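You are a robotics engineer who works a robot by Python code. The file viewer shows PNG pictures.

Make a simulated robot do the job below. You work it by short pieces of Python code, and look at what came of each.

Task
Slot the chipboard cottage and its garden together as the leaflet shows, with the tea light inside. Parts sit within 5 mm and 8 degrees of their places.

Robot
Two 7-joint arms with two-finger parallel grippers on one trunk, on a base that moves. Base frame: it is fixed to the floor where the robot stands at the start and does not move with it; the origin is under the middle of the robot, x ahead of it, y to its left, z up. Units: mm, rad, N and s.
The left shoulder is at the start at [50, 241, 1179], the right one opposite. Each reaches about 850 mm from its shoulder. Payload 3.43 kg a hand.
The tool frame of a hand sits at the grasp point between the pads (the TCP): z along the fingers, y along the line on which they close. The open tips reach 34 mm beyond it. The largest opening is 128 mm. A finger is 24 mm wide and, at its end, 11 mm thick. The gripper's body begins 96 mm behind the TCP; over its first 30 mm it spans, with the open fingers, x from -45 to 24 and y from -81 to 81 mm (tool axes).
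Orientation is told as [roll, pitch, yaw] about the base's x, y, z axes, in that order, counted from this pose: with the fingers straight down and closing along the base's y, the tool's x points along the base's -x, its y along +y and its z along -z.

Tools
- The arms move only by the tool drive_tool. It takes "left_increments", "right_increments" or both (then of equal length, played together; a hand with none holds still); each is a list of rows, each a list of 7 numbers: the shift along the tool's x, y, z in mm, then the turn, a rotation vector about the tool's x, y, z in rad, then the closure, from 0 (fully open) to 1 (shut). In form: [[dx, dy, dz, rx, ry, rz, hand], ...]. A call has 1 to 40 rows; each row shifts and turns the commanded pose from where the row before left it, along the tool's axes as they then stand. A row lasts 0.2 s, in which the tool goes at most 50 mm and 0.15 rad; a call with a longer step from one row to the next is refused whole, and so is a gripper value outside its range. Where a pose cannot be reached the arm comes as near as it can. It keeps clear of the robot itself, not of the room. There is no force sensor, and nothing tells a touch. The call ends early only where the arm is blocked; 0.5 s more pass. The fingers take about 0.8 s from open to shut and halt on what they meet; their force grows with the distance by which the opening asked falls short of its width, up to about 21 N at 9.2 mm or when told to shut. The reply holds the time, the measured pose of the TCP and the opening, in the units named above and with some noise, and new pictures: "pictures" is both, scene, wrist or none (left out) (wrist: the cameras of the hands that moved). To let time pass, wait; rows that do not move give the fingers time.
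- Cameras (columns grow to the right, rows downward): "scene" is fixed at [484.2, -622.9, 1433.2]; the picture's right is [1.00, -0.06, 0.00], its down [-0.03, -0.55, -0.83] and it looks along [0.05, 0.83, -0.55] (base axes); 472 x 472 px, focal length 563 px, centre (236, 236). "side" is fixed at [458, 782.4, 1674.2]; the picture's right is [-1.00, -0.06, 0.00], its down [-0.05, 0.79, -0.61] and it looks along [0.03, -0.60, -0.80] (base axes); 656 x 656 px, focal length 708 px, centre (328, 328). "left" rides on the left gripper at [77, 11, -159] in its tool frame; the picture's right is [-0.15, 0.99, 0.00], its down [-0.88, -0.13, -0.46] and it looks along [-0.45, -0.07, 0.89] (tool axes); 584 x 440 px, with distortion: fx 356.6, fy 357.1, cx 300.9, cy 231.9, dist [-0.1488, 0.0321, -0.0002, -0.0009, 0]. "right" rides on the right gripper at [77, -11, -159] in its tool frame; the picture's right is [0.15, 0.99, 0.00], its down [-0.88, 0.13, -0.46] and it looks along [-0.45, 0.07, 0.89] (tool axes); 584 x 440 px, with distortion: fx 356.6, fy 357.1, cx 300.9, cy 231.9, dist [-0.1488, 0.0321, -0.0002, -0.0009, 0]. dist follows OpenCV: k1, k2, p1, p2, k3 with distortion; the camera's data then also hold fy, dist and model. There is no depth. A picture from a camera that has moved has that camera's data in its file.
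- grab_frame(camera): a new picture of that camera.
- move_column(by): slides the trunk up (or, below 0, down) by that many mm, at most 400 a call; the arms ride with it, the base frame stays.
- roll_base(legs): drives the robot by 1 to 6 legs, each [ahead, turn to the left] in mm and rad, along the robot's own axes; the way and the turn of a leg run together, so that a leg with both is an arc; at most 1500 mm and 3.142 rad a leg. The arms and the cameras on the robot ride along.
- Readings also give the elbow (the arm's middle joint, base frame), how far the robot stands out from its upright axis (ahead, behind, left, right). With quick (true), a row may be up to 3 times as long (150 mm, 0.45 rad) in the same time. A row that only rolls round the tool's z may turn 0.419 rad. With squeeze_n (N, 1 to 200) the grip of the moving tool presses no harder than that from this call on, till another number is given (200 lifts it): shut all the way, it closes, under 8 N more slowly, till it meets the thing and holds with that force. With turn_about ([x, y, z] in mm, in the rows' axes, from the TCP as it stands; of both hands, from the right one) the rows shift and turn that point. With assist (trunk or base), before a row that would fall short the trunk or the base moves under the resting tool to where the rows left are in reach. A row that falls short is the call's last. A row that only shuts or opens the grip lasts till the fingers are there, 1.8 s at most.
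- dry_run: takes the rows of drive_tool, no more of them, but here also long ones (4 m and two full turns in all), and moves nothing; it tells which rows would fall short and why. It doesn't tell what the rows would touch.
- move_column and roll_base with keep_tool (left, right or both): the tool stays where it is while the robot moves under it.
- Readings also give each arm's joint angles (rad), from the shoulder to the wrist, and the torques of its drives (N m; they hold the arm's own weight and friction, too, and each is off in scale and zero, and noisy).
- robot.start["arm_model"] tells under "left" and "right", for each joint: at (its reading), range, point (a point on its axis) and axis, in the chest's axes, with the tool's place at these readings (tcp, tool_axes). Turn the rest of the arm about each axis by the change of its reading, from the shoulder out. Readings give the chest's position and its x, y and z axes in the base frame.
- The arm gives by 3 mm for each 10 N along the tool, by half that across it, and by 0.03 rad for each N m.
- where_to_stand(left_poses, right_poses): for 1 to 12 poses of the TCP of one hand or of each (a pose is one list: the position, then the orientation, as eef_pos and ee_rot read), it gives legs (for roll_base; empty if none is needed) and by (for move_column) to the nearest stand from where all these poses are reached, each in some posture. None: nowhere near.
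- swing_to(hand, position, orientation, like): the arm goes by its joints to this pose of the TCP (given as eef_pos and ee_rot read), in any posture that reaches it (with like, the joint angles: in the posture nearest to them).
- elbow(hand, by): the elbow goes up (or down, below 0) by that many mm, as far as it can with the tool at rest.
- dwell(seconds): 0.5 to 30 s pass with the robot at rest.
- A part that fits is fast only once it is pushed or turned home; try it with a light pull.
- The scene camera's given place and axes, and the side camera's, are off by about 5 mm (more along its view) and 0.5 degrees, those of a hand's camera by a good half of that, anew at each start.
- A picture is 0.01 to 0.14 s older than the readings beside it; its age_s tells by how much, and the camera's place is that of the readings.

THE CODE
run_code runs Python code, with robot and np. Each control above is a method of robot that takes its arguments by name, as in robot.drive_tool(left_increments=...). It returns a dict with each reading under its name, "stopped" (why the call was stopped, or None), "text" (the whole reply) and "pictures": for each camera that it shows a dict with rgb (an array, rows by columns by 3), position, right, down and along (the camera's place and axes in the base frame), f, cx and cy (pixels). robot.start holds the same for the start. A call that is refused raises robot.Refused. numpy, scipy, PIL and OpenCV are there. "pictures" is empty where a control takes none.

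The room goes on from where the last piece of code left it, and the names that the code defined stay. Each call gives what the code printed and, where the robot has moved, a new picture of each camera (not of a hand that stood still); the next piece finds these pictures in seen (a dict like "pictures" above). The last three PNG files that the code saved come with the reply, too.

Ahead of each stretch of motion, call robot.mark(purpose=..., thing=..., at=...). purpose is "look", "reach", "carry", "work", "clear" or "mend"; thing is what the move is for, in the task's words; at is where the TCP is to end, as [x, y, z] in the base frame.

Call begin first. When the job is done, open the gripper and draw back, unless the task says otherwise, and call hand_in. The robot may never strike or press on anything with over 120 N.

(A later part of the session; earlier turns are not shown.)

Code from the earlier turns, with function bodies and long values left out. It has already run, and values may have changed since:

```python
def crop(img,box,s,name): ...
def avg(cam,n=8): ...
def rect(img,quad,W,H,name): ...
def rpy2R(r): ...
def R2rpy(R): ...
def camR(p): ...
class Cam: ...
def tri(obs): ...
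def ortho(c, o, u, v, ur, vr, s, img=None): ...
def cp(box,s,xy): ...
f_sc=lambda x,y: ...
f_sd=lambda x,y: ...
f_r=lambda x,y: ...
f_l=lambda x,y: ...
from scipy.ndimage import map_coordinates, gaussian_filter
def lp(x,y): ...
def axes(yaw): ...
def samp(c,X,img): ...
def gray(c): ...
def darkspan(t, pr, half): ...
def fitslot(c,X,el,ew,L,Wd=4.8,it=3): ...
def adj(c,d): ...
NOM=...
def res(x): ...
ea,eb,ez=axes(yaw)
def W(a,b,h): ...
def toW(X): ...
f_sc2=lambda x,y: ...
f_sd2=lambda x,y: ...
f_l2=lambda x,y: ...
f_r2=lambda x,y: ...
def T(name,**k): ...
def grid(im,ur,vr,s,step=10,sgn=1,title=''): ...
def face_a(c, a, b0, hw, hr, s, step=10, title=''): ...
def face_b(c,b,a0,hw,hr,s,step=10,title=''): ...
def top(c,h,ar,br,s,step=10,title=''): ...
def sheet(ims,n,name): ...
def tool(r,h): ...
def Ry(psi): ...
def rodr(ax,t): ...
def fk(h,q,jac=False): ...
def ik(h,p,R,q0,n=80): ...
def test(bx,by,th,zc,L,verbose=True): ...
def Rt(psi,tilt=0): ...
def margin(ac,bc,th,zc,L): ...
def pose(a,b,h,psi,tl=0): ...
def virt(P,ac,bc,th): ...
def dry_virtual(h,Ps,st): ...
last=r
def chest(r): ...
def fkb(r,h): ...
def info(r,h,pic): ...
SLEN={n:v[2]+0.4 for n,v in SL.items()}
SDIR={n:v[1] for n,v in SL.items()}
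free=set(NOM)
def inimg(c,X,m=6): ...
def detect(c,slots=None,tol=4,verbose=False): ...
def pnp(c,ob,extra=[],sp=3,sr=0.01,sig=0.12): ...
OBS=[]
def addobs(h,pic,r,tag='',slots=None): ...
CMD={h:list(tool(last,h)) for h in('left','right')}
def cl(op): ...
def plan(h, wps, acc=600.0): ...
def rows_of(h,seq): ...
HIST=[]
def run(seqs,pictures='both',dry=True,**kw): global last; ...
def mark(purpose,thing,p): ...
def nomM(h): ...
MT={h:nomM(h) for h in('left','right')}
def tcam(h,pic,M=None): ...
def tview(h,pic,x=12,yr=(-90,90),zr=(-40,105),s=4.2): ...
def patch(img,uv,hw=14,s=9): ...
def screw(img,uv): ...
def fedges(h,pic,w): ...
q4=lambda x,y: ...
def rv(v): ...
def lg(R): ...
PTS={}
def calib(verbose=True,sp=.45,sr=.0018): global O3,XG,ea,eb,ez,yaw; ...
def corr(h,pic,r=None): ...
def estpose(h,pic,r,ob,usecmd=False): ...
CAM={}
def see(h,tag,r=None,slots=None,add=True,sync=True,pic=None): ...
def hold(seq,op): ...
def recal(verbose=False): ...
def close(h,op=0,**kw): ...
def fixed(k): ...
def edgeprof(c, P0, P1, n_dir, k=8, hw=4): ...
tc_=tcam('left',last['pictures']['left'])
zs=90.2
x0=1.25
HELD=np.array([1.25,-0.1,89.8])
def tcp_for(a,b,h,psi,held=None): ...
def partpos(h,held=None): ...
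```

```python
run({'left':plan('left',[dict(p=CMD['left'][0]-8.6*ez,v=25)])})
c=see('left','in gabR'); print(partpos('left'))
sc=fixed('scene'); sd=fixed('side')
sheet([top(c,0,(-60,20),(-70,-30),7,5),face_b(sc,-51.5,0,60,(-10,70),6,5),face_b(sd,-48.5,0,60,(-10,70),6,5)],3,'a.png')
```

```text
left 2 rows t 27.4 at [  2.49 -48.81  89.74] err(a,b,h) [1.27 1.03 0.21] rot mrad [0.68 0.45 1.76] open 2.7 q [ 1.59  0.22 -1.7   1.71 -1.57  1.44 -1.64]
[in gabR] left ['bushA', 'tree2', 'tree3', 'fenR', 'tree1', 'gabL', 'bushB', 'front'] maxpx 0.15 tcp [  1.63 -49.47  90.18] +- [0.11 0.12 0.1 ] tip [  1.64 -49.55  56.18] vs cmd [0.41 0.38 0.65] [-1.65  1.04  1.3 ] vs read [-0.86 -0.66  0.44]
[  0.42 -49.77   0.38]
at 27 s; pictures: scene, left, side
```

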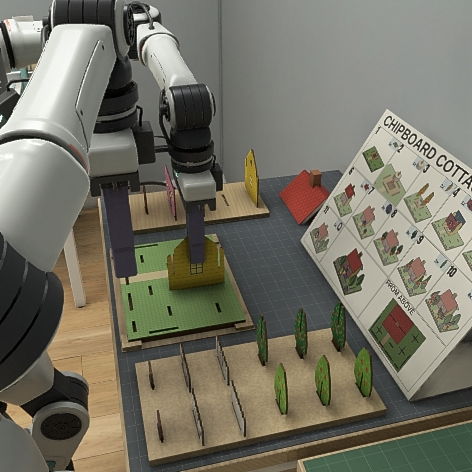

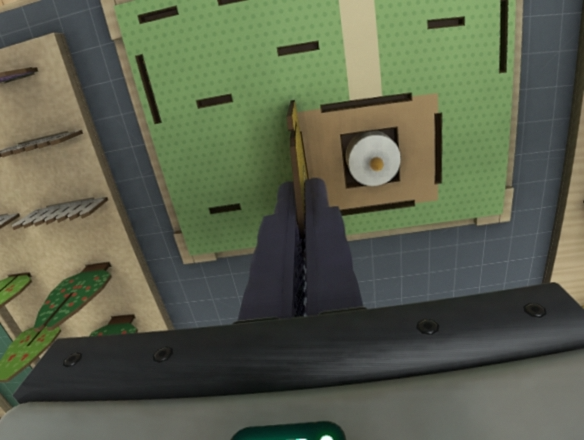

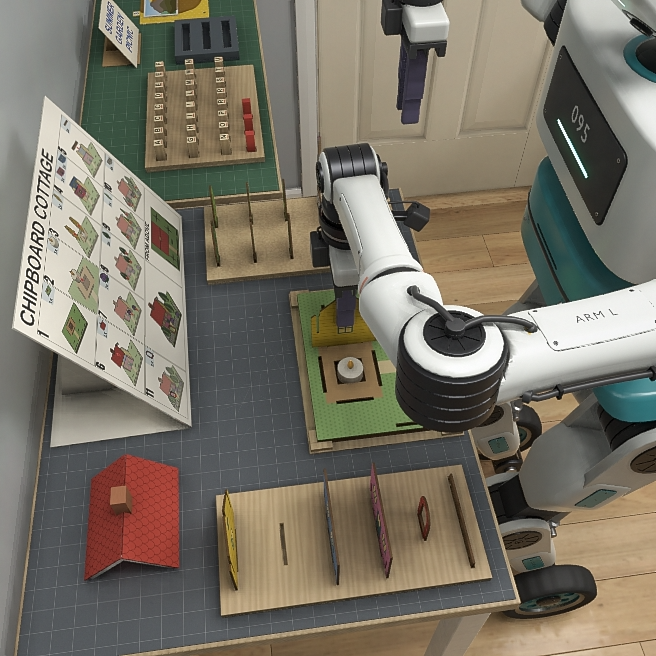

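View /workdir/runs/start0/a.png

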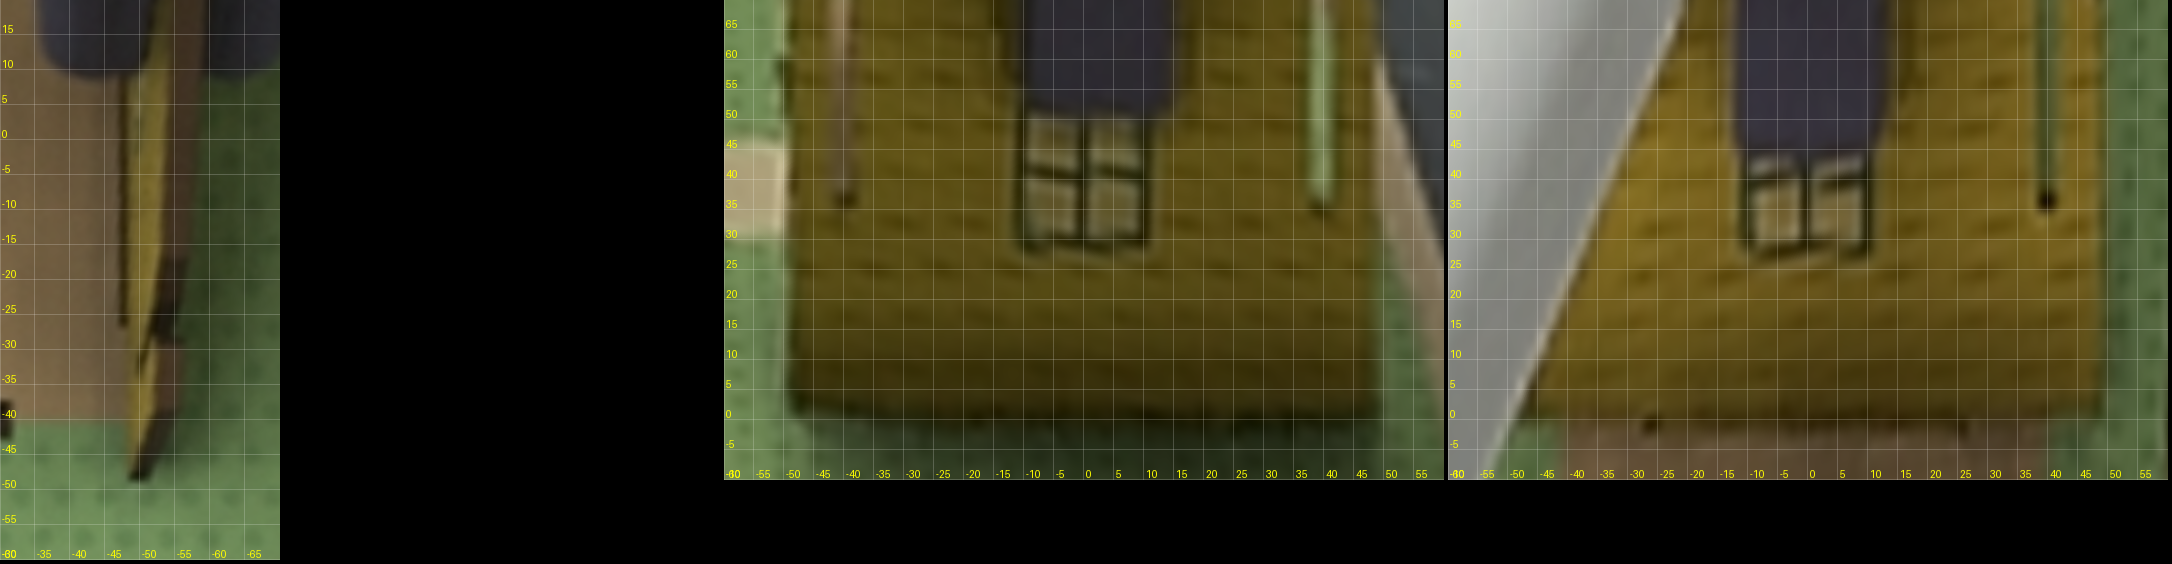

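```python
free.discard('gabR')
_see=see
def see(h,tag,r=None,slots=None,add=True,sync=True,pic=None):
    Rold=CMD[h][1].copy(); c=_see(h,tag,r,slots,add,sync,pic)
    if sync: CMD[h][1]=rv(0.3*lg(CMD[h][1]@Rold.T))@Rold
    return c
def release(h,thing,up,op=22,extra=[]):
    p=CMD[h][0]+up*ez
    mark('clear',thing,p if not extra else extra[-1]['p'])
    s=[(CMD[h][0],CMD[h][1],cl(op))]+plan(h,[dict(p=p,op=op,r=12)]+extra)
    return run({h:s})
release('left','gable wall',72)
c=see('left','clear gabR')
A_=top(c,0,(-60,60),(-70,-30),5,5)
mark('reach','gable wall',W(180,240,89))
run({'left':plan('left',[dict(p=W(180,240,190),R=Rt(90),r=45),dict(p=W(180,240,88),v=150)])})
c=see('left','at gable2')
sheet([A_,top(c,-3,(100,200),(175,295),6,5)],2,'a.png')
```

```text
left 5 rows t 29.3 at [  3.81 -48.85 160.64] err(a,b,h) [ 2.17  0.61 -1.54] rot mrad [ 2.33 -1.59  0.46] open 22.1 q [ 1.7   0.22 -1.6   1.71 -1.44  1.55 -1.65]
[clear gabR] left ['bushA', 'tree2', 'tree3', 'fenR', 'tree1', 'gabL', 'bushB', 'front'] maxpx 0.17 tcp [  3.04 -49.15 161.32] +- [0.22 0.21 0.14] tip [  3.04 -49.21 127.32] vs cmd [ 1.41  0.31 -0.86] [0.84 0.57 0.46] vs read [-0.76 -0.3   0.68]
left 17 rows t 33.2 at [178.06 239.85  86.24] err(a,b,h) [-1.94 -0.15 -1.76] rot mrad [-2.    0.   -0.89] open 22.1 q [ 1.57  0.67 -1.71  1.21 -1.52  1.44 -1.02]
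[at gable2] left [] maxpx 0.00 tcp [178.28 239.82  86.31] +- [0.45 0.42 0.44] tip [178.28 239.76  52.31] vs cmd [-1.72 -0.18 -1.69] [-1.93  0.06  0.04] vs read [ 0.22 -0.03  0.07]
at 33 s; pictures: scene, left, side, a.png
```

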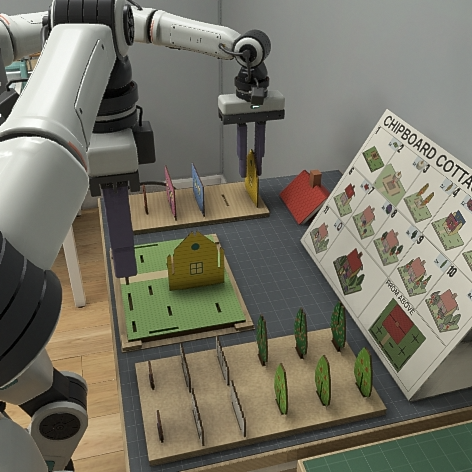

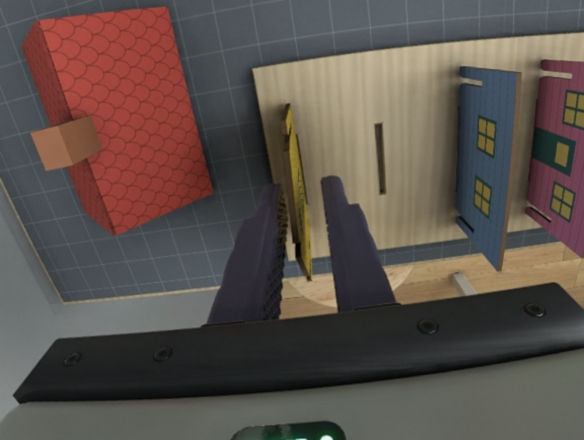

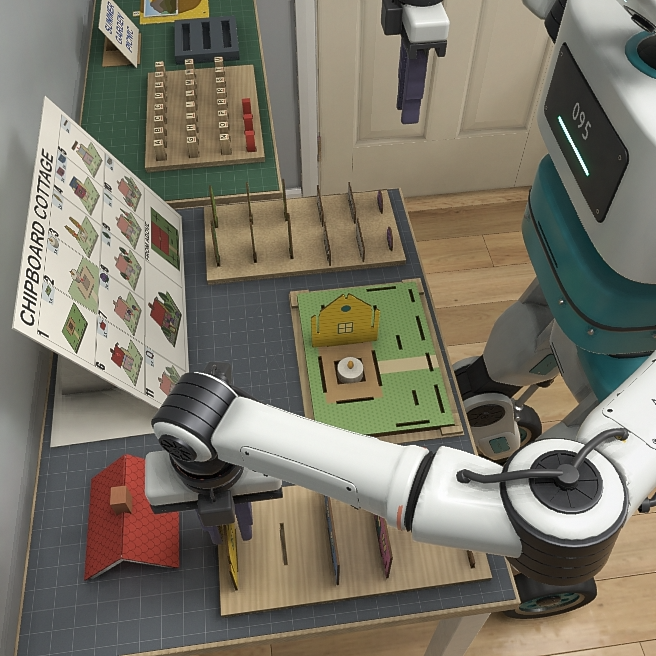

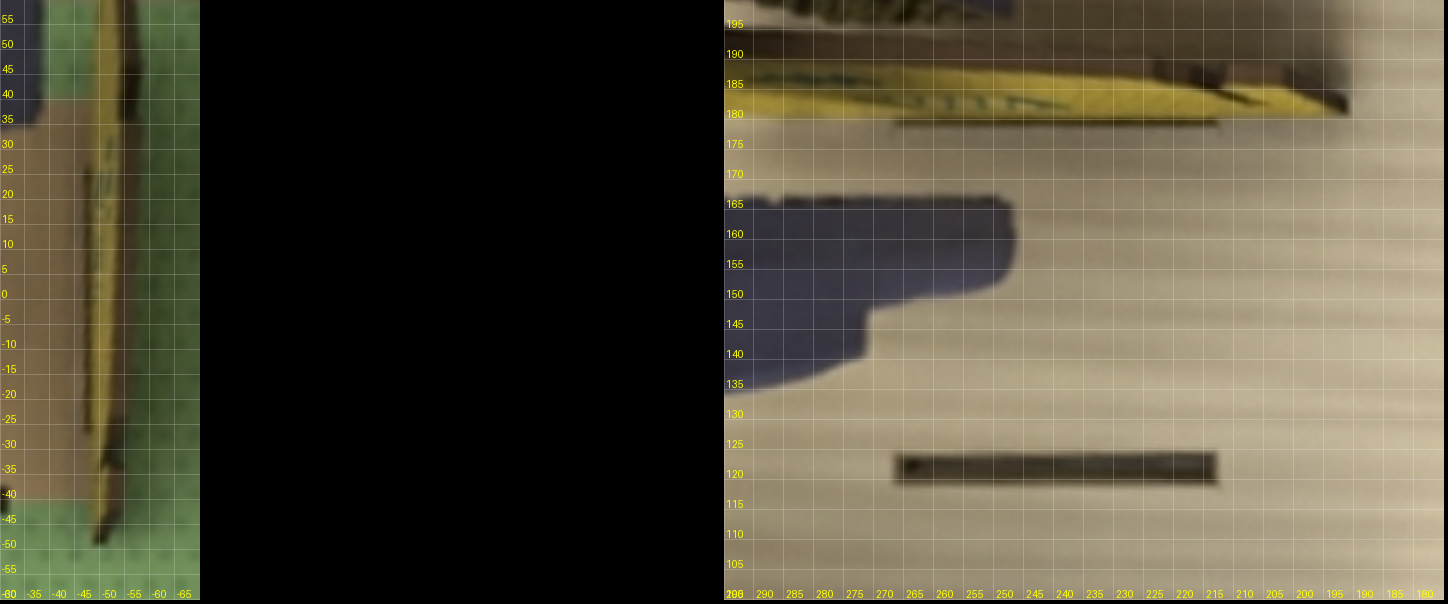

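```python
def addrack(n,a,b,L):
    PTS[n]=(a,b,-3.); SLEN[n]=L; SDIR[n]='b'; free.add(n)
def LM(n): return W(*PTS[n]) if n in PTS else W(*NOM[n],0)
def detect(c,slots=None,tol=4,verbose=False):
    out={}
    for n in (slots or free):
        X=LM(n); el,ew=(eb,ea) if SDIR[n]=='b' else (ea,eb); L=SLEN[n]
        if not(inimg(c,X+el*(L/2+4)) and inimg(c,X-el*(L/2+4))): continue
        try: r=fitslot(c,X,el,ew,L)
        except Exception as e: r=None
        if r is None: continue
        if verbose: print(n,toW(r[0])-toW(X),r[1]-L,r[2])
        if abs(r[1]-L)<1.0 and 4.4<r[2]<5.8 and np.linalg.norm(r[0]-X)<tol: out[n]=c.proj(r[0])
    return out
addrack('rg1',120,240,53.8)
detect(c,['rg1'],verbose=True); detect(fixed('side'),['rg1'],verbose=True)
OBS.pop(); c=see('left','at gable2')
ims=[top(c,-3,(100,200),(175,295),6,5)]
run({'left':hold(plan('left',[dict(p=W(180,240.5,87),R=Rt(90),v=40)]),0)})
c=see('left','grip gable2')
sheet(ims+[top(c,-3,(100,200),(175,295),6,5)],2,'a.png')
```

```text
rg1 [ 1.82 -0.31  0.  ] -0.19937922238463557 5.090869780230503
rg1 [-0.18  0.03  0.  ] -0.4075949414070905 5.212748806344258
[at gable2] left ['rg1'] maxpx 0.04 tcp [176.58 240.08  86.36] +- [0.19 0.18 0.41] tip [176.55 240.02  52.36] vs cmd [-1.7   0.26  0.05] [-1.26  0.95 -0.07] vs read [-1.48  0.23  0.12]
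left 2 rows t 34.2 at [180.54 239.48  87.74] err(a,b,h) [ 0.54 -1.02  0.74] rot mrad [-2.    0.   -0.89] open 2.8 q [ 1.57  0.66 -1.71  1.19 -1.52  1.44 -1.03]
[grip gable2] left ['rg1'] maxpx 0.02 tcp [180.29 240.45  87.92] +- [0.19 0.19 0.42] tip [180.29 240.43  53.92] vs cmd [ 0.29 -0.05  0.92] [-0.72 -0.14 -0.4 ] vs read [-0.25  0.97  0.18]
at 34 s; pictures: scene, left, side, a.png
```

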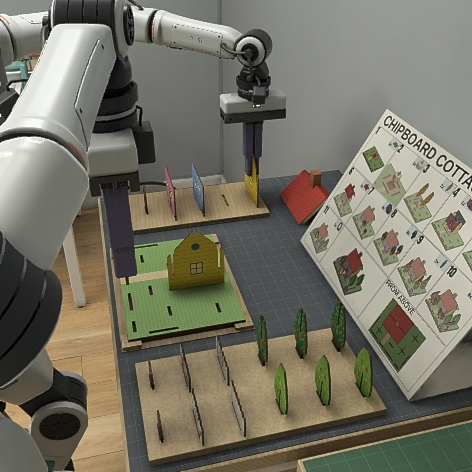

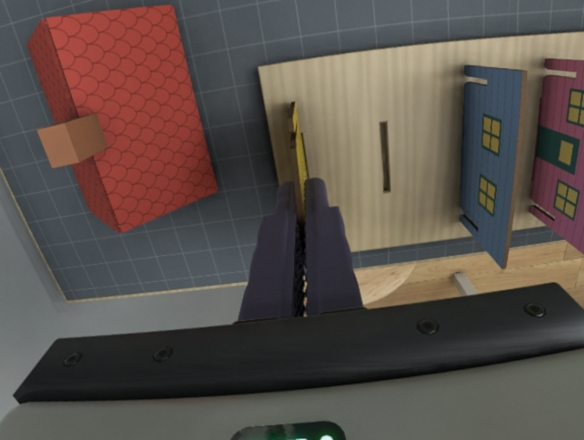

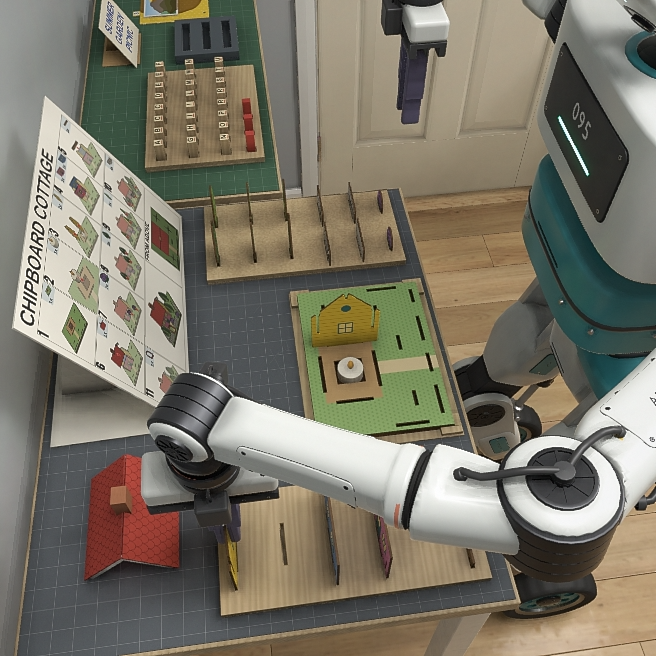

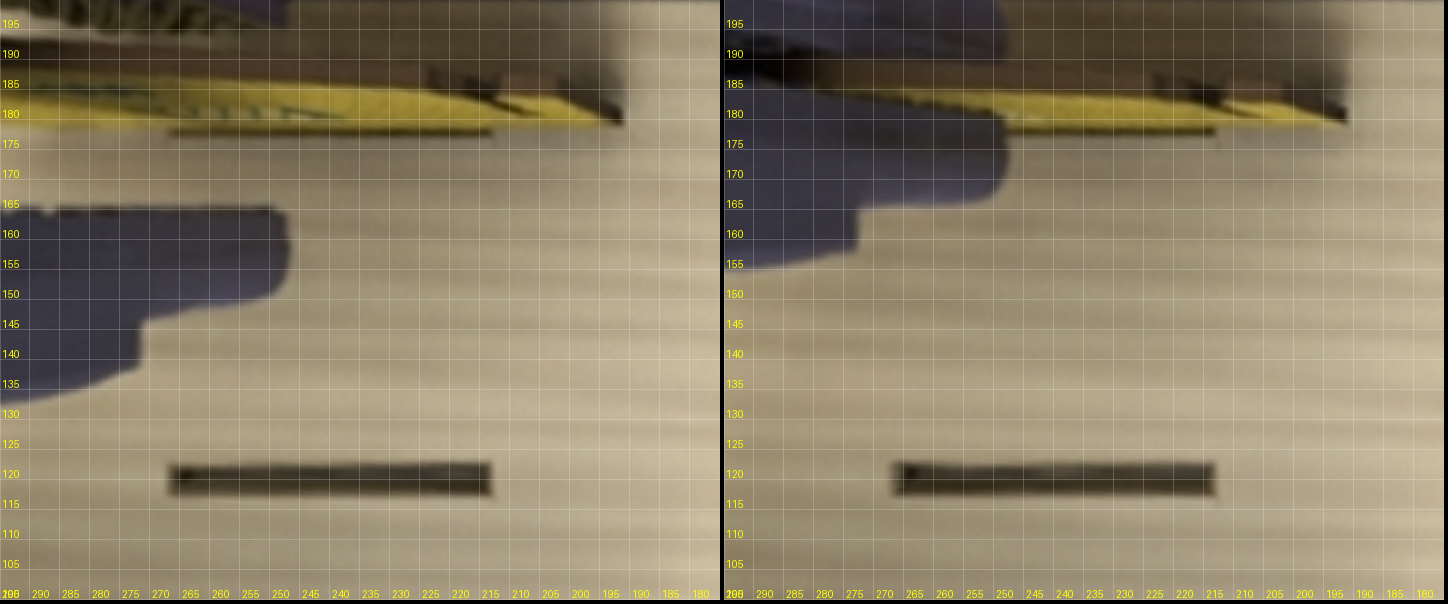

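```python
def corner(h,hw,zs,pic=None,x0=0,hwid=5,sign=1):
    c=tcam(h,pic or last['pictures'][h]); g=c.rgb.astype(float)@[.3,.59,.11]
    t=np.arange(-hwid,hwid+.01,.05); y=np.linspace(-.9,.6,6)
    X=np.stack(np.broadcast_arrays(hw+x0+t[:,None],y[None,:],zs),-1); uv=c.proj(X)
    pr=map_coordinates(g,[uv[...,1],uv[...,0]],order=3,mode='nearest').mean(1); d=np.gradient(pr,t)*sign
    return round(float(x0+t[np.argmax(d)]),2),round(float(d.max()))
print('first gable',corner('left',49,89.8,OBS[-4]['pic']),OBS[-4]['tag'],'second',corner('left',49,90.9))
HELD=np.array([0.35,-0.1,90.9])
mark('carry','gable wall',tcp_for(0,50,0,0))
p=toW(CMD['left'][0])
run({'left':plan('left',[dict(p=W(p[0],p[1],128),r=22,v=150),dict(p=W(165,130,130),r=40),dict(p=tcp_for(0,64,34,0),R=Rt(0),r=10),dict(p=tcp_for(0,54.5,17,0),v=70)])})
addrack('rg2',180,240,53.8)
c=see('left','hover gabL'); print(partpos('left'),corner('left',49,HELD[2]))
```

```text
first gable (1.5, 77) in gabR second (0.2, 87)
left 18 rows t 38.3 at [  2.03  53.58 108.74] err(a,b,h) [ 1.68 -1.02  0.84] rot mrad [1.99 5.   2.9 ] open 2.8 q [ 1.65  0.55 -1.7   1.94 -1.54  1.47 -1.74]
[hover gabL] left ['fenFR', 'bushA', 'tree2', 'fenR', 'tree1', 'fenL', 'rg1', 'bushB', 'front'] maxpx 0.14 tcp [  1.94  54.03 109.38] +- [0.13 0.08 0.08] tip [ 1.76 54.11 75.38] vs cmd [ 1.59 -0.57  1.48] [2.33 5.29 3.26] vs read [-0.09  0.44  0.64]
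[ 1.11 54.14 18.48] (0.25, 64)
at 38 s; pictures: scene, left, side
```

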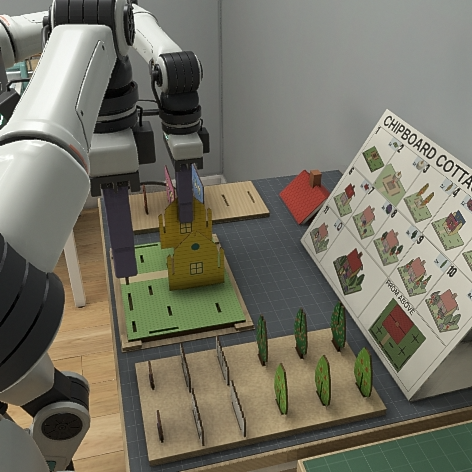

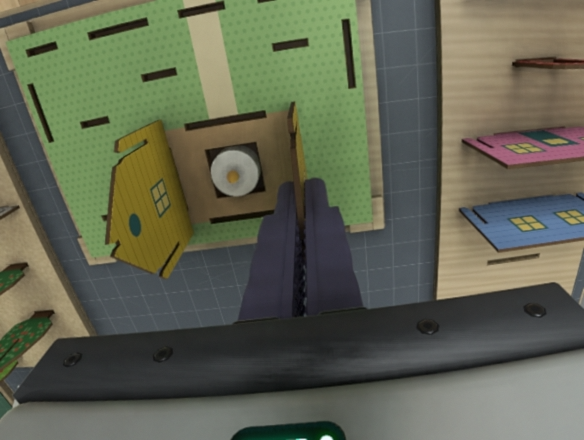

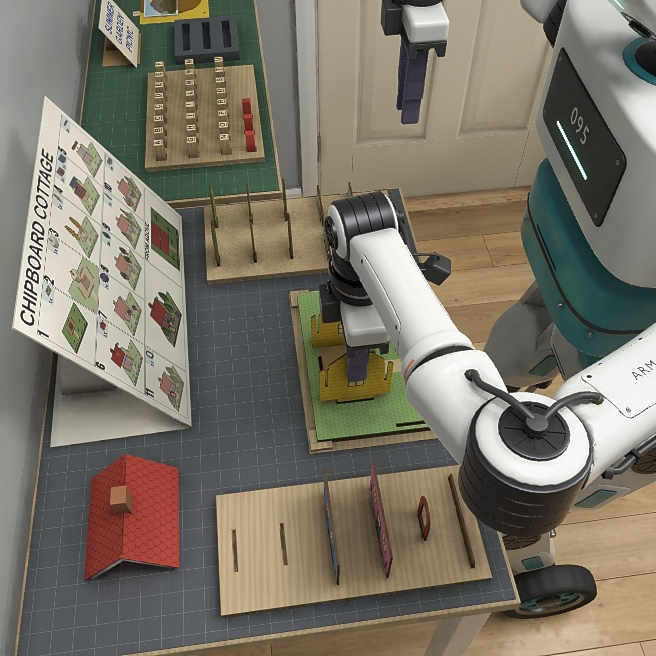

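```python
def aim(h,a,b,hh,psi=None,now=None):
    now=partpos(h) if now is None else now
    Rn=CMD[h][1] if psi is None else Rt(psi)
    return dict(p=CMD[h][0]+(W(a,b,hh)-W(*now))-(Rn-CMD[h][1])@HELD,R=Rn)
HELD[0]=0.2
run({'left':plan('left',[dict(**aim('left',0,50,9.8,0),v=35)])})
c=see('left','mouth gabL'); pp=partpos('left'); print(pp)
if abs(pp[0])<0.9 and abs(pp[1]-50)<0.6:
    run({'left':plan('left',[dict(p=CMD['left'][0]-(pp[2]+0.4)*ez,v=25)])})
    c=see('left','in gabL'); print(partpos('left'),corner('left',49,HELD[2]))
```

```text
left 2 rows t 39.2 at [ 0.44 49.   98.94] err(a,b,h) [-0.09 -0.95 -1.76] rot mrad [-1.   -3.   -3.09] open 2.8 q [ 1.63  0.54 -1.71  1.94 -1.56  1.45 -1.73]
[mouth gabL] left ['fenFR', 'bushA', 'tree2', 'fenR', 'tree1', 'fenL', 'rg1', 'bushB', 'front'] maxpx 0.13 tcp [  0.03  50.15 100.  ] +- [0.13 0.08 0.07] tip [ 0.05 50.18 66.  ] vs cmd [-0.51  0.19 -0.7 ] [ 1.09 -0.58 -3.01] vs read [-0.41  1.15  1.06]
[-0.12 50.14  9.1 ]
left 3 rows t 40.2 at [ 0.86 50.14 90.74] err(a,b,h) [ 0.84 -0.    0.24] rot mrad [1.67 3.17 0.81] open 2.8 q [ 1.61  0.53 -1.72  1.93 -1.58  1.44 -1.73]
numpy/_core/fromnumeric.py:3860: RuntimeWarning: Mean of empty slice.
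  return _methods._mean(a, axis=axis, dtype=dtype,
numpy/_core/_methods.py:144: RuntimeWarning: invalid value encountered in scalar divide
  ret = ret.dtype.type(ret / rcount)
[in gabL] left ['fenFR', 'bushA', 'tree2', 'fenR', 'tree1', 'fenL', 'bushB', 'front'] maxpx 0.10 tcp [ 0.3  50.23 91.  ] +- [0.12 0.1  0.18] tip [ 0.19 50.26 57.  ] vs cmd [0.27 0.09 0.5 ] [0.56 3.47 0.04] vs read [-0.56  0.09  0.26]
[-0.2  50.21  0.1 ] (0.15, 58)
at 40 s; pictures: scene, left, side
```

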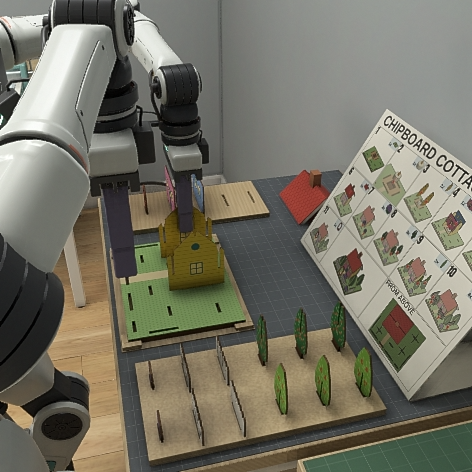

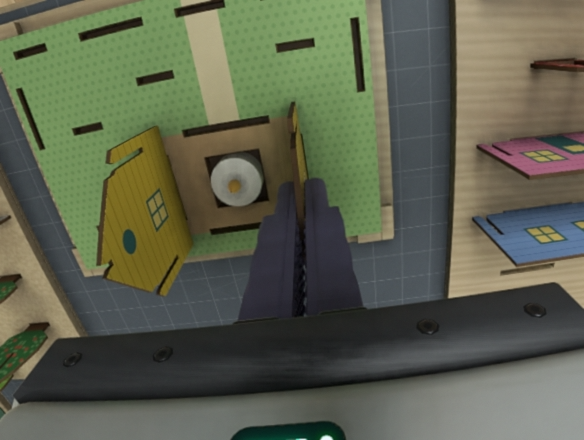

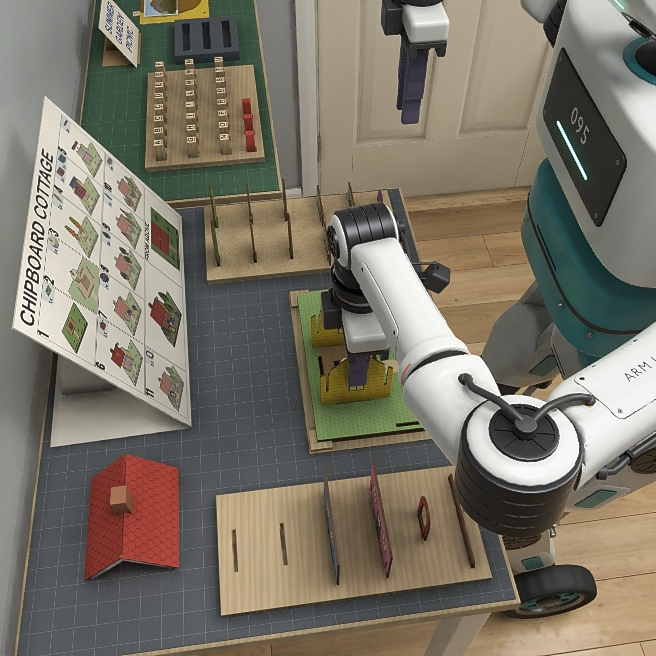

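```python
import warnings; warnings.filterwarnings('ignore')
free.discard('gabL')
release('left','gable wall',70)
c=see('left','clear gabL')
A_=face_b(c,-48.5,0,60,(-10,125),4,10); B_=top(c,0,(-60,60),(30,70),4.5,10)
recal()
mark('reach','front wall',W(0,240,59))
run({'left':plan('left',[dict(p=W(0,110,168),R=Rt(30),r=40),dict(p=W(0,240,150),R=Rt(90),r=40),dict(p=W(0,240,60),v=150)])})
c=see('left','at pink')
sheet([A_,B_,top(c,-3,(-30,70),(170,290),5,5)],3,'a.png')
```

```text
left 5 rows t 42.0 at [  1.08  49.69 160.14] err(a,b,h) [ 0.78 -0.54 -0.86] rot mrad [-0.49  0.13  0.8 ] open 21.6 q [ 1.72  0.54 -1.62  1.93 -1.44  1.56 -1.74]
[clear gabL] left ['fenFR', 'bushA', 'tree2', 'arch', 'fenR', 'tree1', 'fenL', 'rg2', 'bushB', 'front'] maxpx 0.18 tcp [ -0.08  50.06 159.37] +- [0.19 0.13 0.1 ] tip [ -0.09  50.14 125.37] vs cmd [-0.38 -0.17 -1.63] [ 1.8  -0.65 -0.05] vs read [-1.17  0.37 -0.77]
O [457.93 211.46 815.56] +- [0.17 0.15 0.96] yaw 10.769 +- 0.043
left [  77.91   10.59 -162.47] [-1.35 -3.13 -2.89] +- [0.23 0.12 0.95] [0.65 0.61 0.67]
right [  74.08  -10.82 -155.22] [ 2.37 -3.39  0.74] +- [0.25 0.15 0.96] [1.02 0.96 1.  ]
left 16 rows t 45.7 at [  1.17 239.65  61.44] err(a,b,h) [ 1.17 -0.35  1.44] rot mrad [-1.    1.    1.25] open 21.6 q [ 1.58  1.1  -1.79  2.04 -1.67  1.38 -0.61]
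[at pink] left ['rg1', 'rg2'] maxpx 0.07 tcp [  0.16 240.18  61.36] +- [0.22 0.23 0.34] tip [  0.19 240.15  27.36] vs cmd [0.16 0.18 1.36] [-1.03 -0.9   1.77] vs read [-1.01  0.54 -0.08]
at 46 s; pictures: scene, left, side, a.png
```

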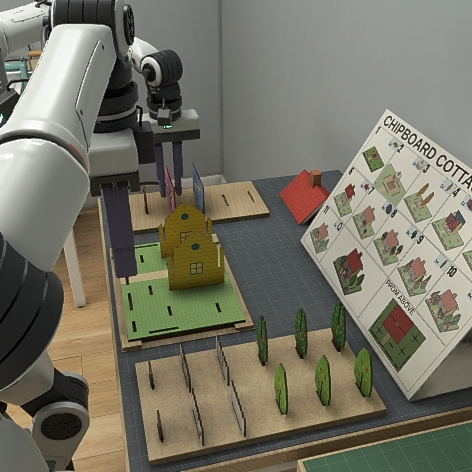

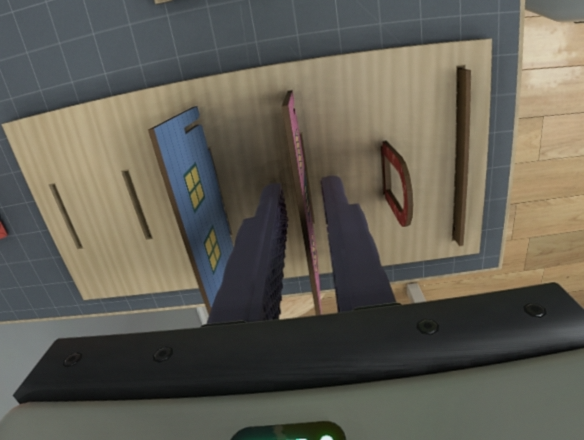

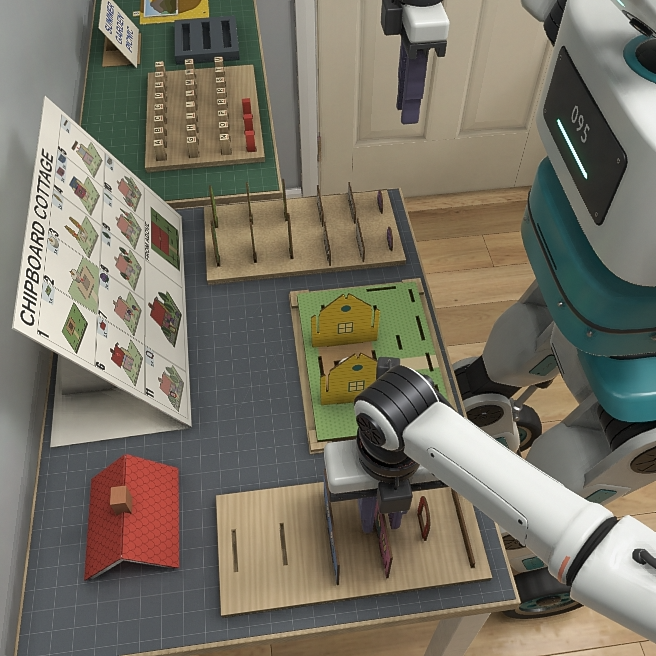

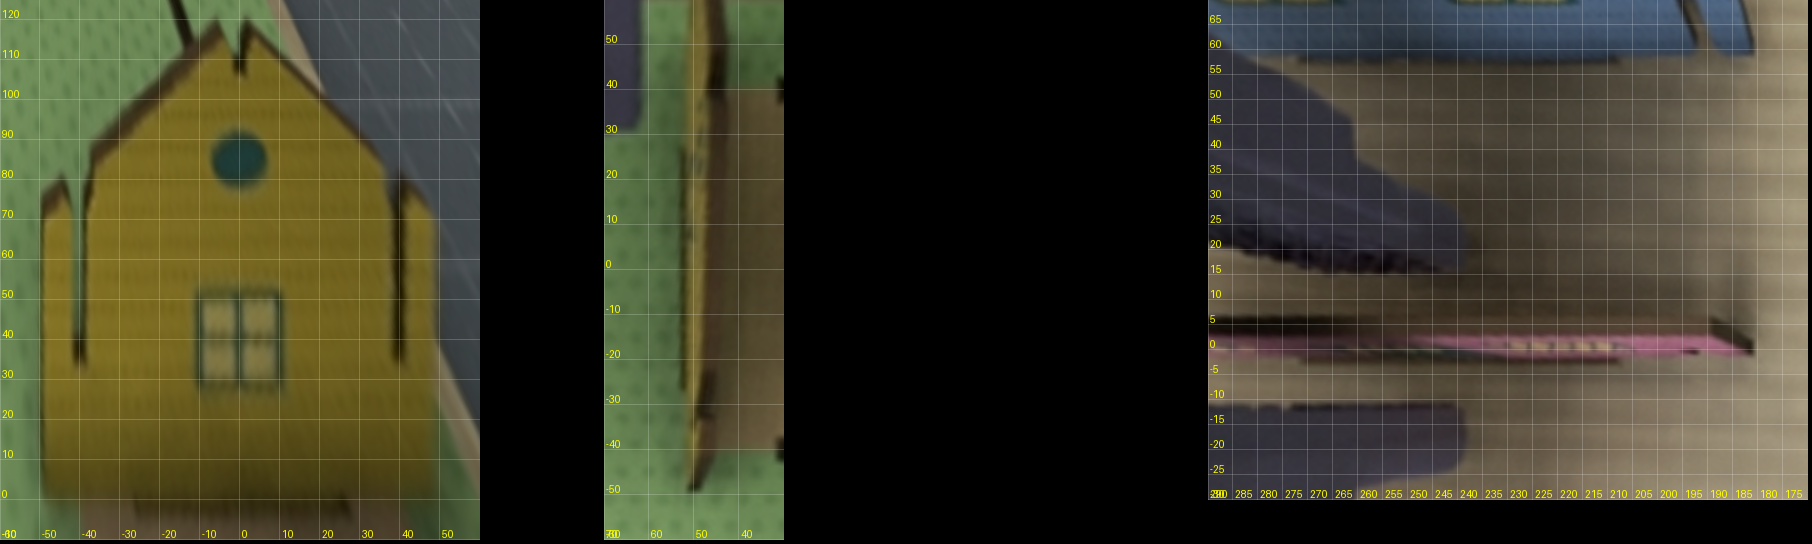

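```python
sheet([face_a(c,-103.5,240,70,(-15,30),8,5),face_a(c,-53.5,240,40,(-10,70),6,5)],1,'b.png')
close('left'); c=see('left','grip pink'); assert last['left_opening']<5
p=toW(CMD['left'][0]); HELD=np.array([corner('left',59,p[2]+3)[0],-0.1,p[2]+3]); print(HELD)
mark('carry','front wall',tcp_for(-40,0,0,90))
run({'left':plan('left',[dict(p=W(p[0],p[1],p[2]+100),r=40,v=180),dict(p=tcp_for(-40,130,112,90),r=40),dict(p=tcp_for(-40,18,110,90),R=Rt(90),r=12),dict(p=tcp_for(-40,4.5,97,90),v=70)])})
addrack('rw1',0,240,63.6)
c=see('left','hover pink'); print(partpos('left'),corner('left',59,HELD[2]))
crop(c.rgb,(200,30,400,330),4,'a.png')
```

```text
left 1 rows t 46.4 at [  1.05 239.57  61.34] err(a,b,h) [ 0.89 -0.62 -0.02] rot mrad [-0.69  3.27  0.72] open 2.4 q [ 1.58  1.1  -1.79  2.04 -1.67  1.38 -0.61]
[grip pink] left ['rg1', 'rg2'] maxpx 0.11 tcp [  0.1  239.86  61.37] +- [0.24 0.22 0.35] tip [  0.08 239.81  27.37] vs cmd [-0.06 -0.33  0.01] [-0.9   0.72 -0.71] vs read [-0.96  0.29  0.03]
[-0.1  -0.1  64.37]
left 11 rows t 49.1 at [-40.05   4.71 160.74] err(a,b,h) [ 0.05  0.31 -0.63] rot mrad [-1.    3.    1.25] open 2.4 q [ 1.78  0.41 -1.66  1.99 -1.39  1.49  0.01]
[hover pink] left ['fenFR', 'bushA', 'arch', 'back', 'tree1', 'fenFL'] maxpx 0.10 tcp [-40.45   4.5  160.15] +- [0.22 0.21 0.18] tip [-40.58   4.49 126.15] vs cmd [-0.35  0.1  -1.22] [-0.48  3.82  1.  ] vs read [-0.4  -0.21 -0.59]
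[-40.6    4.57  95.78] (1.0, 18)
at 49 s; pictures: scene, left, side, b.png, a.png
```

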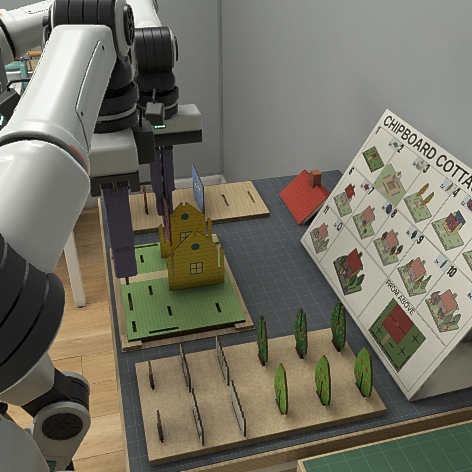

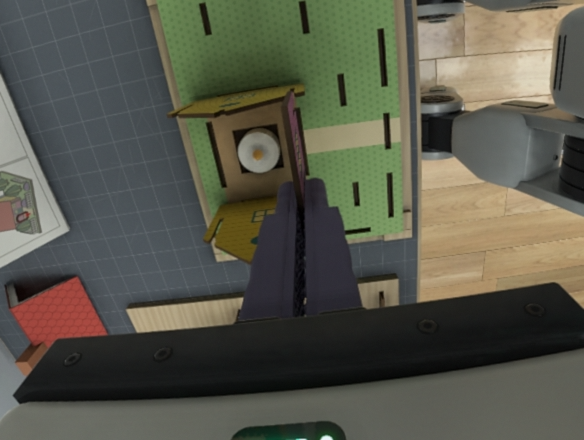

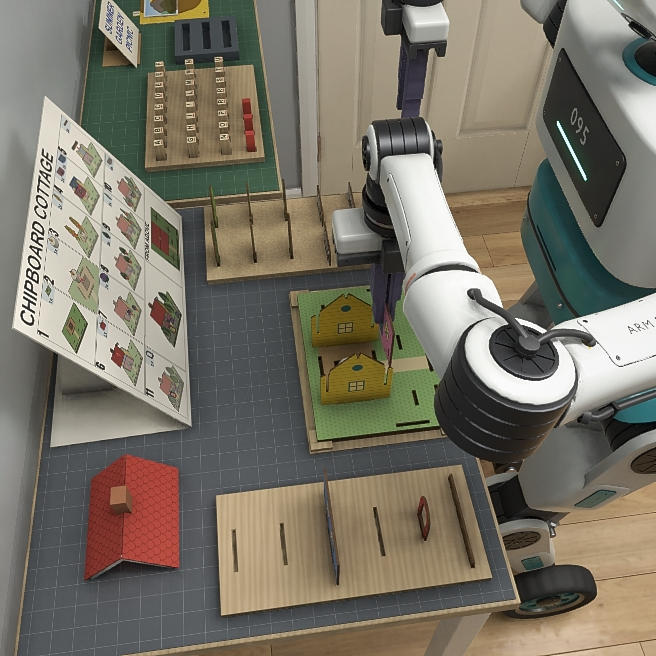

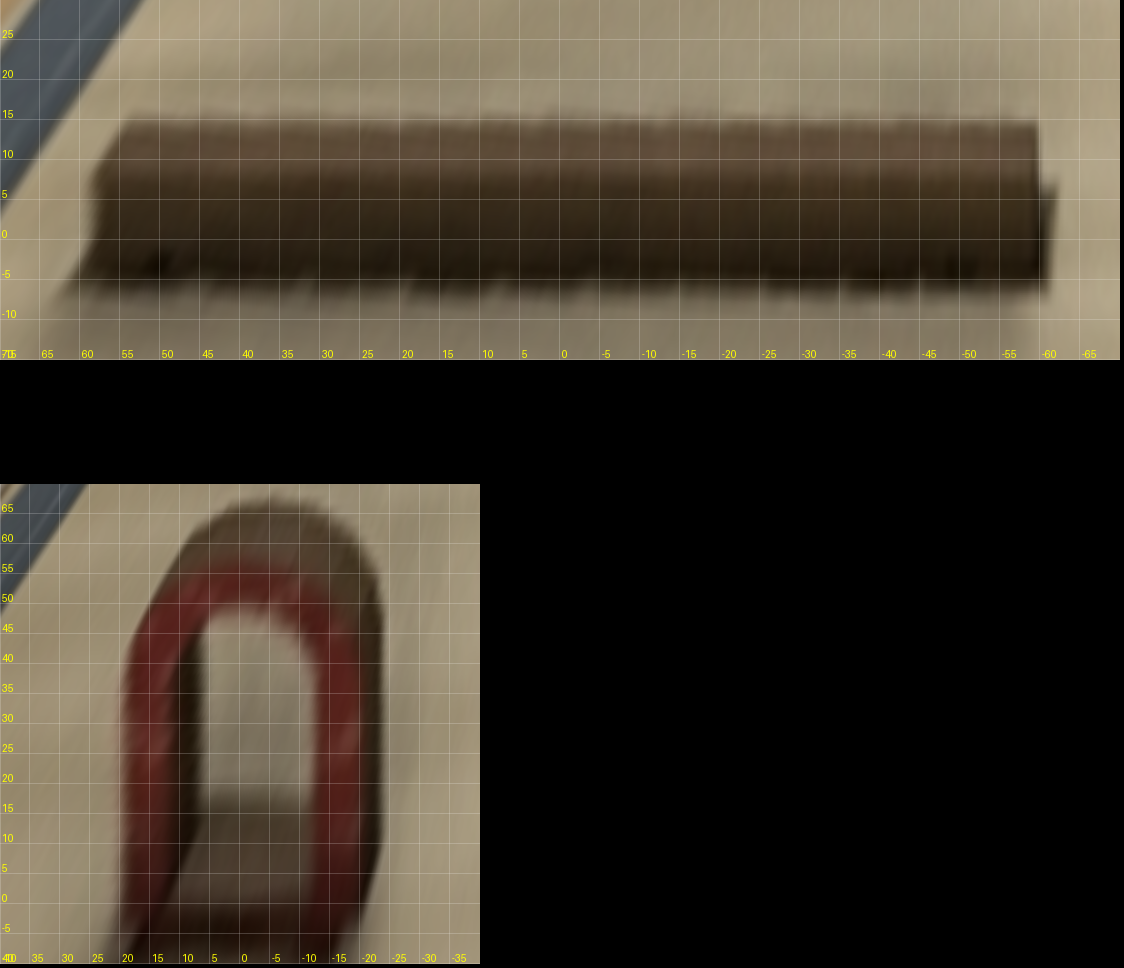

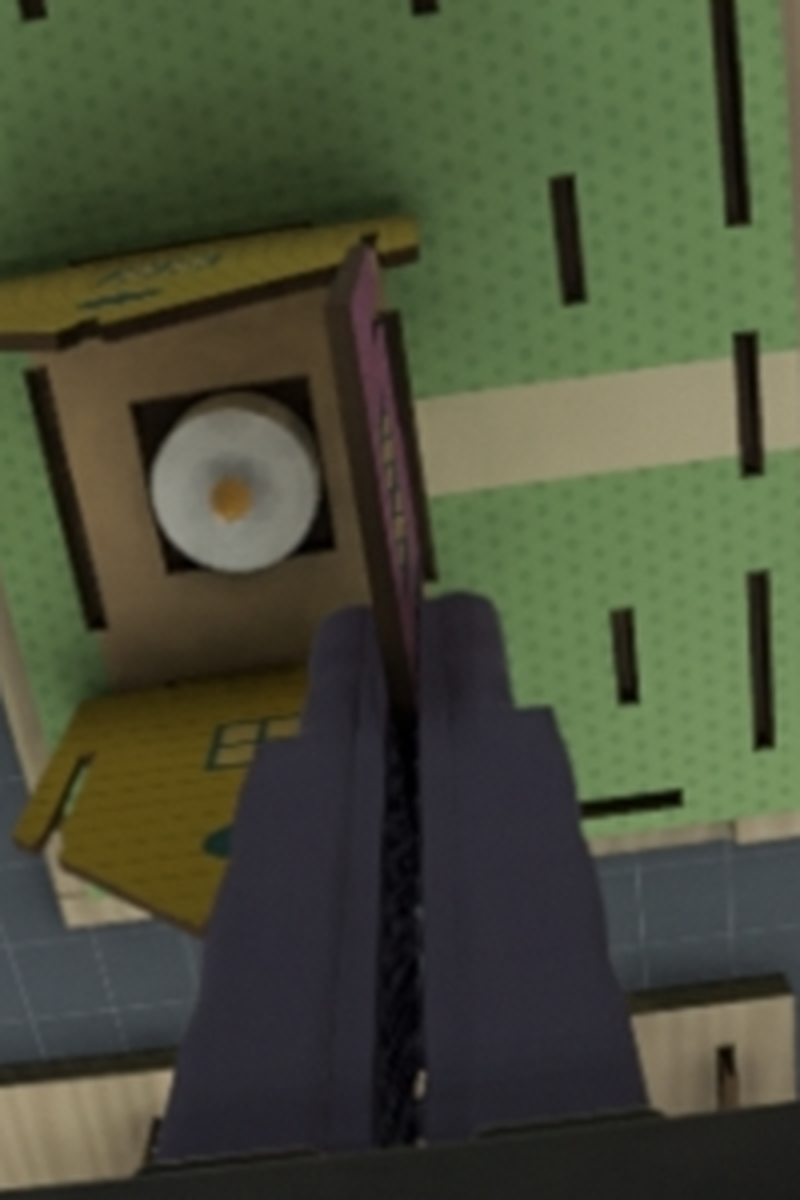

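```python
w1=aim('left',-40.1,0,86,90); w2=aim('left',-40.1,0,48,90)
run({'left':plan('left',[dict(**w1,v=40,r=2),dict(**w2,v=45)])})
c=see('left','mid pink'); print(partpos('left'),corner('left',59,HELD[2]))
crop(c.rgb,(150,30,400,330),4,'a.png')
```

```text
left 6 rows t 50.7 at [-40.02  -0.49 112.54] err(a,b,h) [ 0.   -0.41  0.17] rot mrad [-1.    1.    1.25] open 2.4 q [ 1.69  0.38 -1.74  1.98 -1.52  1.41  0.04]
[mid pink] left ['fenFR', 'bushA', 'arch', 'tree1', 'fenFL'] maxpx 0.05 tcp [-40.48   0.25 113.45] +- [0.18 0.17 0.23] tip [-40.52   0.26  79.45] vs cmd [-0.46  0.33  1.08] [0.23 1.09 0.52] vs read [-0.46  0.74  0.91]
[-40.45   0.37  49.08] (4.25, 6)
at 51 s; pictures: scene, left, side, a.png
```

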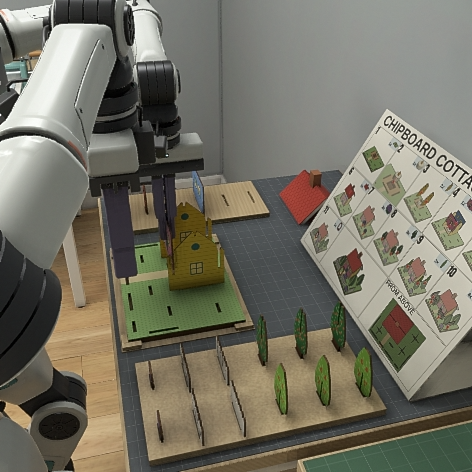

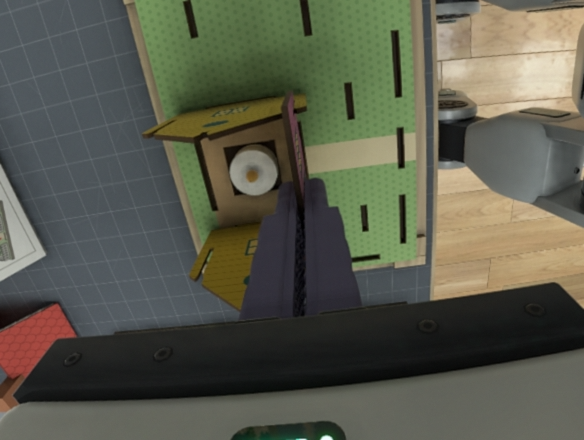

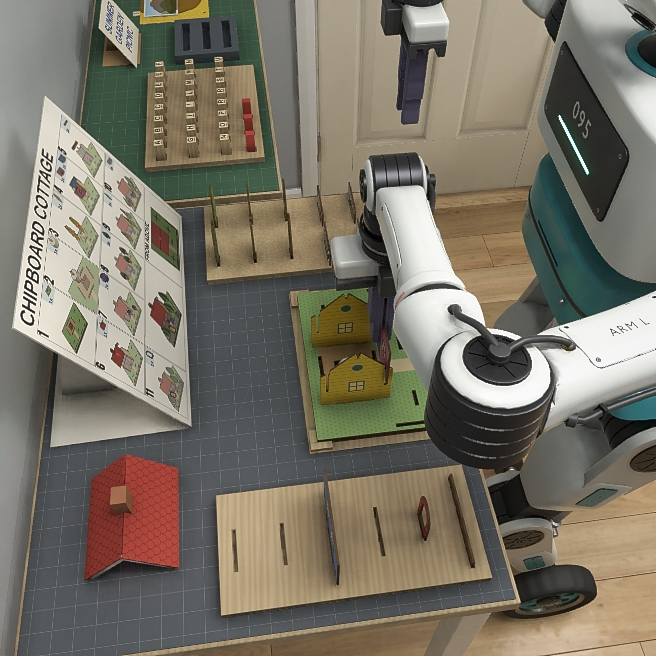

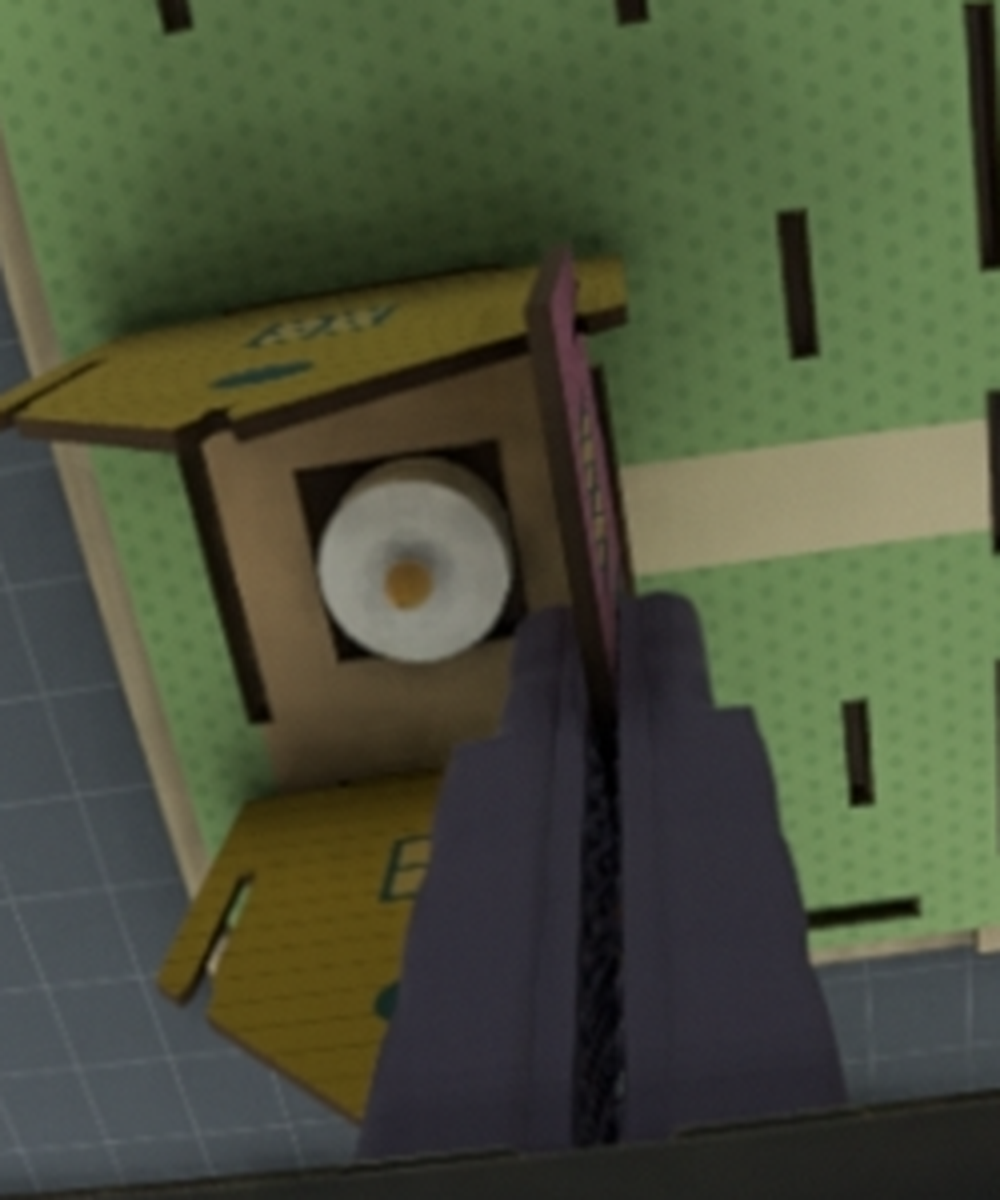

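```python
def seat(h,name,tgt,tola,tolb,over=0.5,v=25):
    pp=partpos(h); print('part',pp)
    if abs(pp[0]-tgt[0])<tola and abs(pp[1]-tgt[1])<tolb:
        run({h:plan(h,[dict(p=CMD[h][0]-(pp[2]-(tgt[2] if len(tgt)>2 else 0)+over)*ez,v=v)])})
        see(h,'in '+name); print('seated at',partpos(h)); return True
    print('NOT LINED UP'); return False
run({'left':plan('left',[dict(**aim('left',-40,0,10.3,90),v=35)])})
c=see('left','mouth pink')
seat('left','pink',(-40,0),0.65,0.9); c=CAM['left']; print(corner('left',59,HELD[2]))
crop(c.rgb,(130,30,400,330),4,'a.png')
```

```text
left 6 rows t 52.3 at [-38.77  -0.32  75.64] err(a,b,h) [ 1.28 -0.21  0.97] rot mrad [-1.    1.    1.25] open 2.4 q [ 1.62  0.37 -1.8   1.96 -1.61  1.36  0.04]
[mouth pink] left ['fenFR', 'bushA', 'arch', 'tree1', 'fenFL'] maxpx 0.08 tcp [-39.04  -0.09  75.14] +- [0.11 0.12 0.19] tip [-39.08  -0.12  41.14] vs cmd [1.01 0.02 0.47] [-0.85  1.38  0.76] vs read [-0.27  0.22 -0.5 ]
part [-39.02  -0.05  10.77]
NOT LINED UP
(0.15, 12)
at 52 s; pictures: scene, left, side, a.png
```

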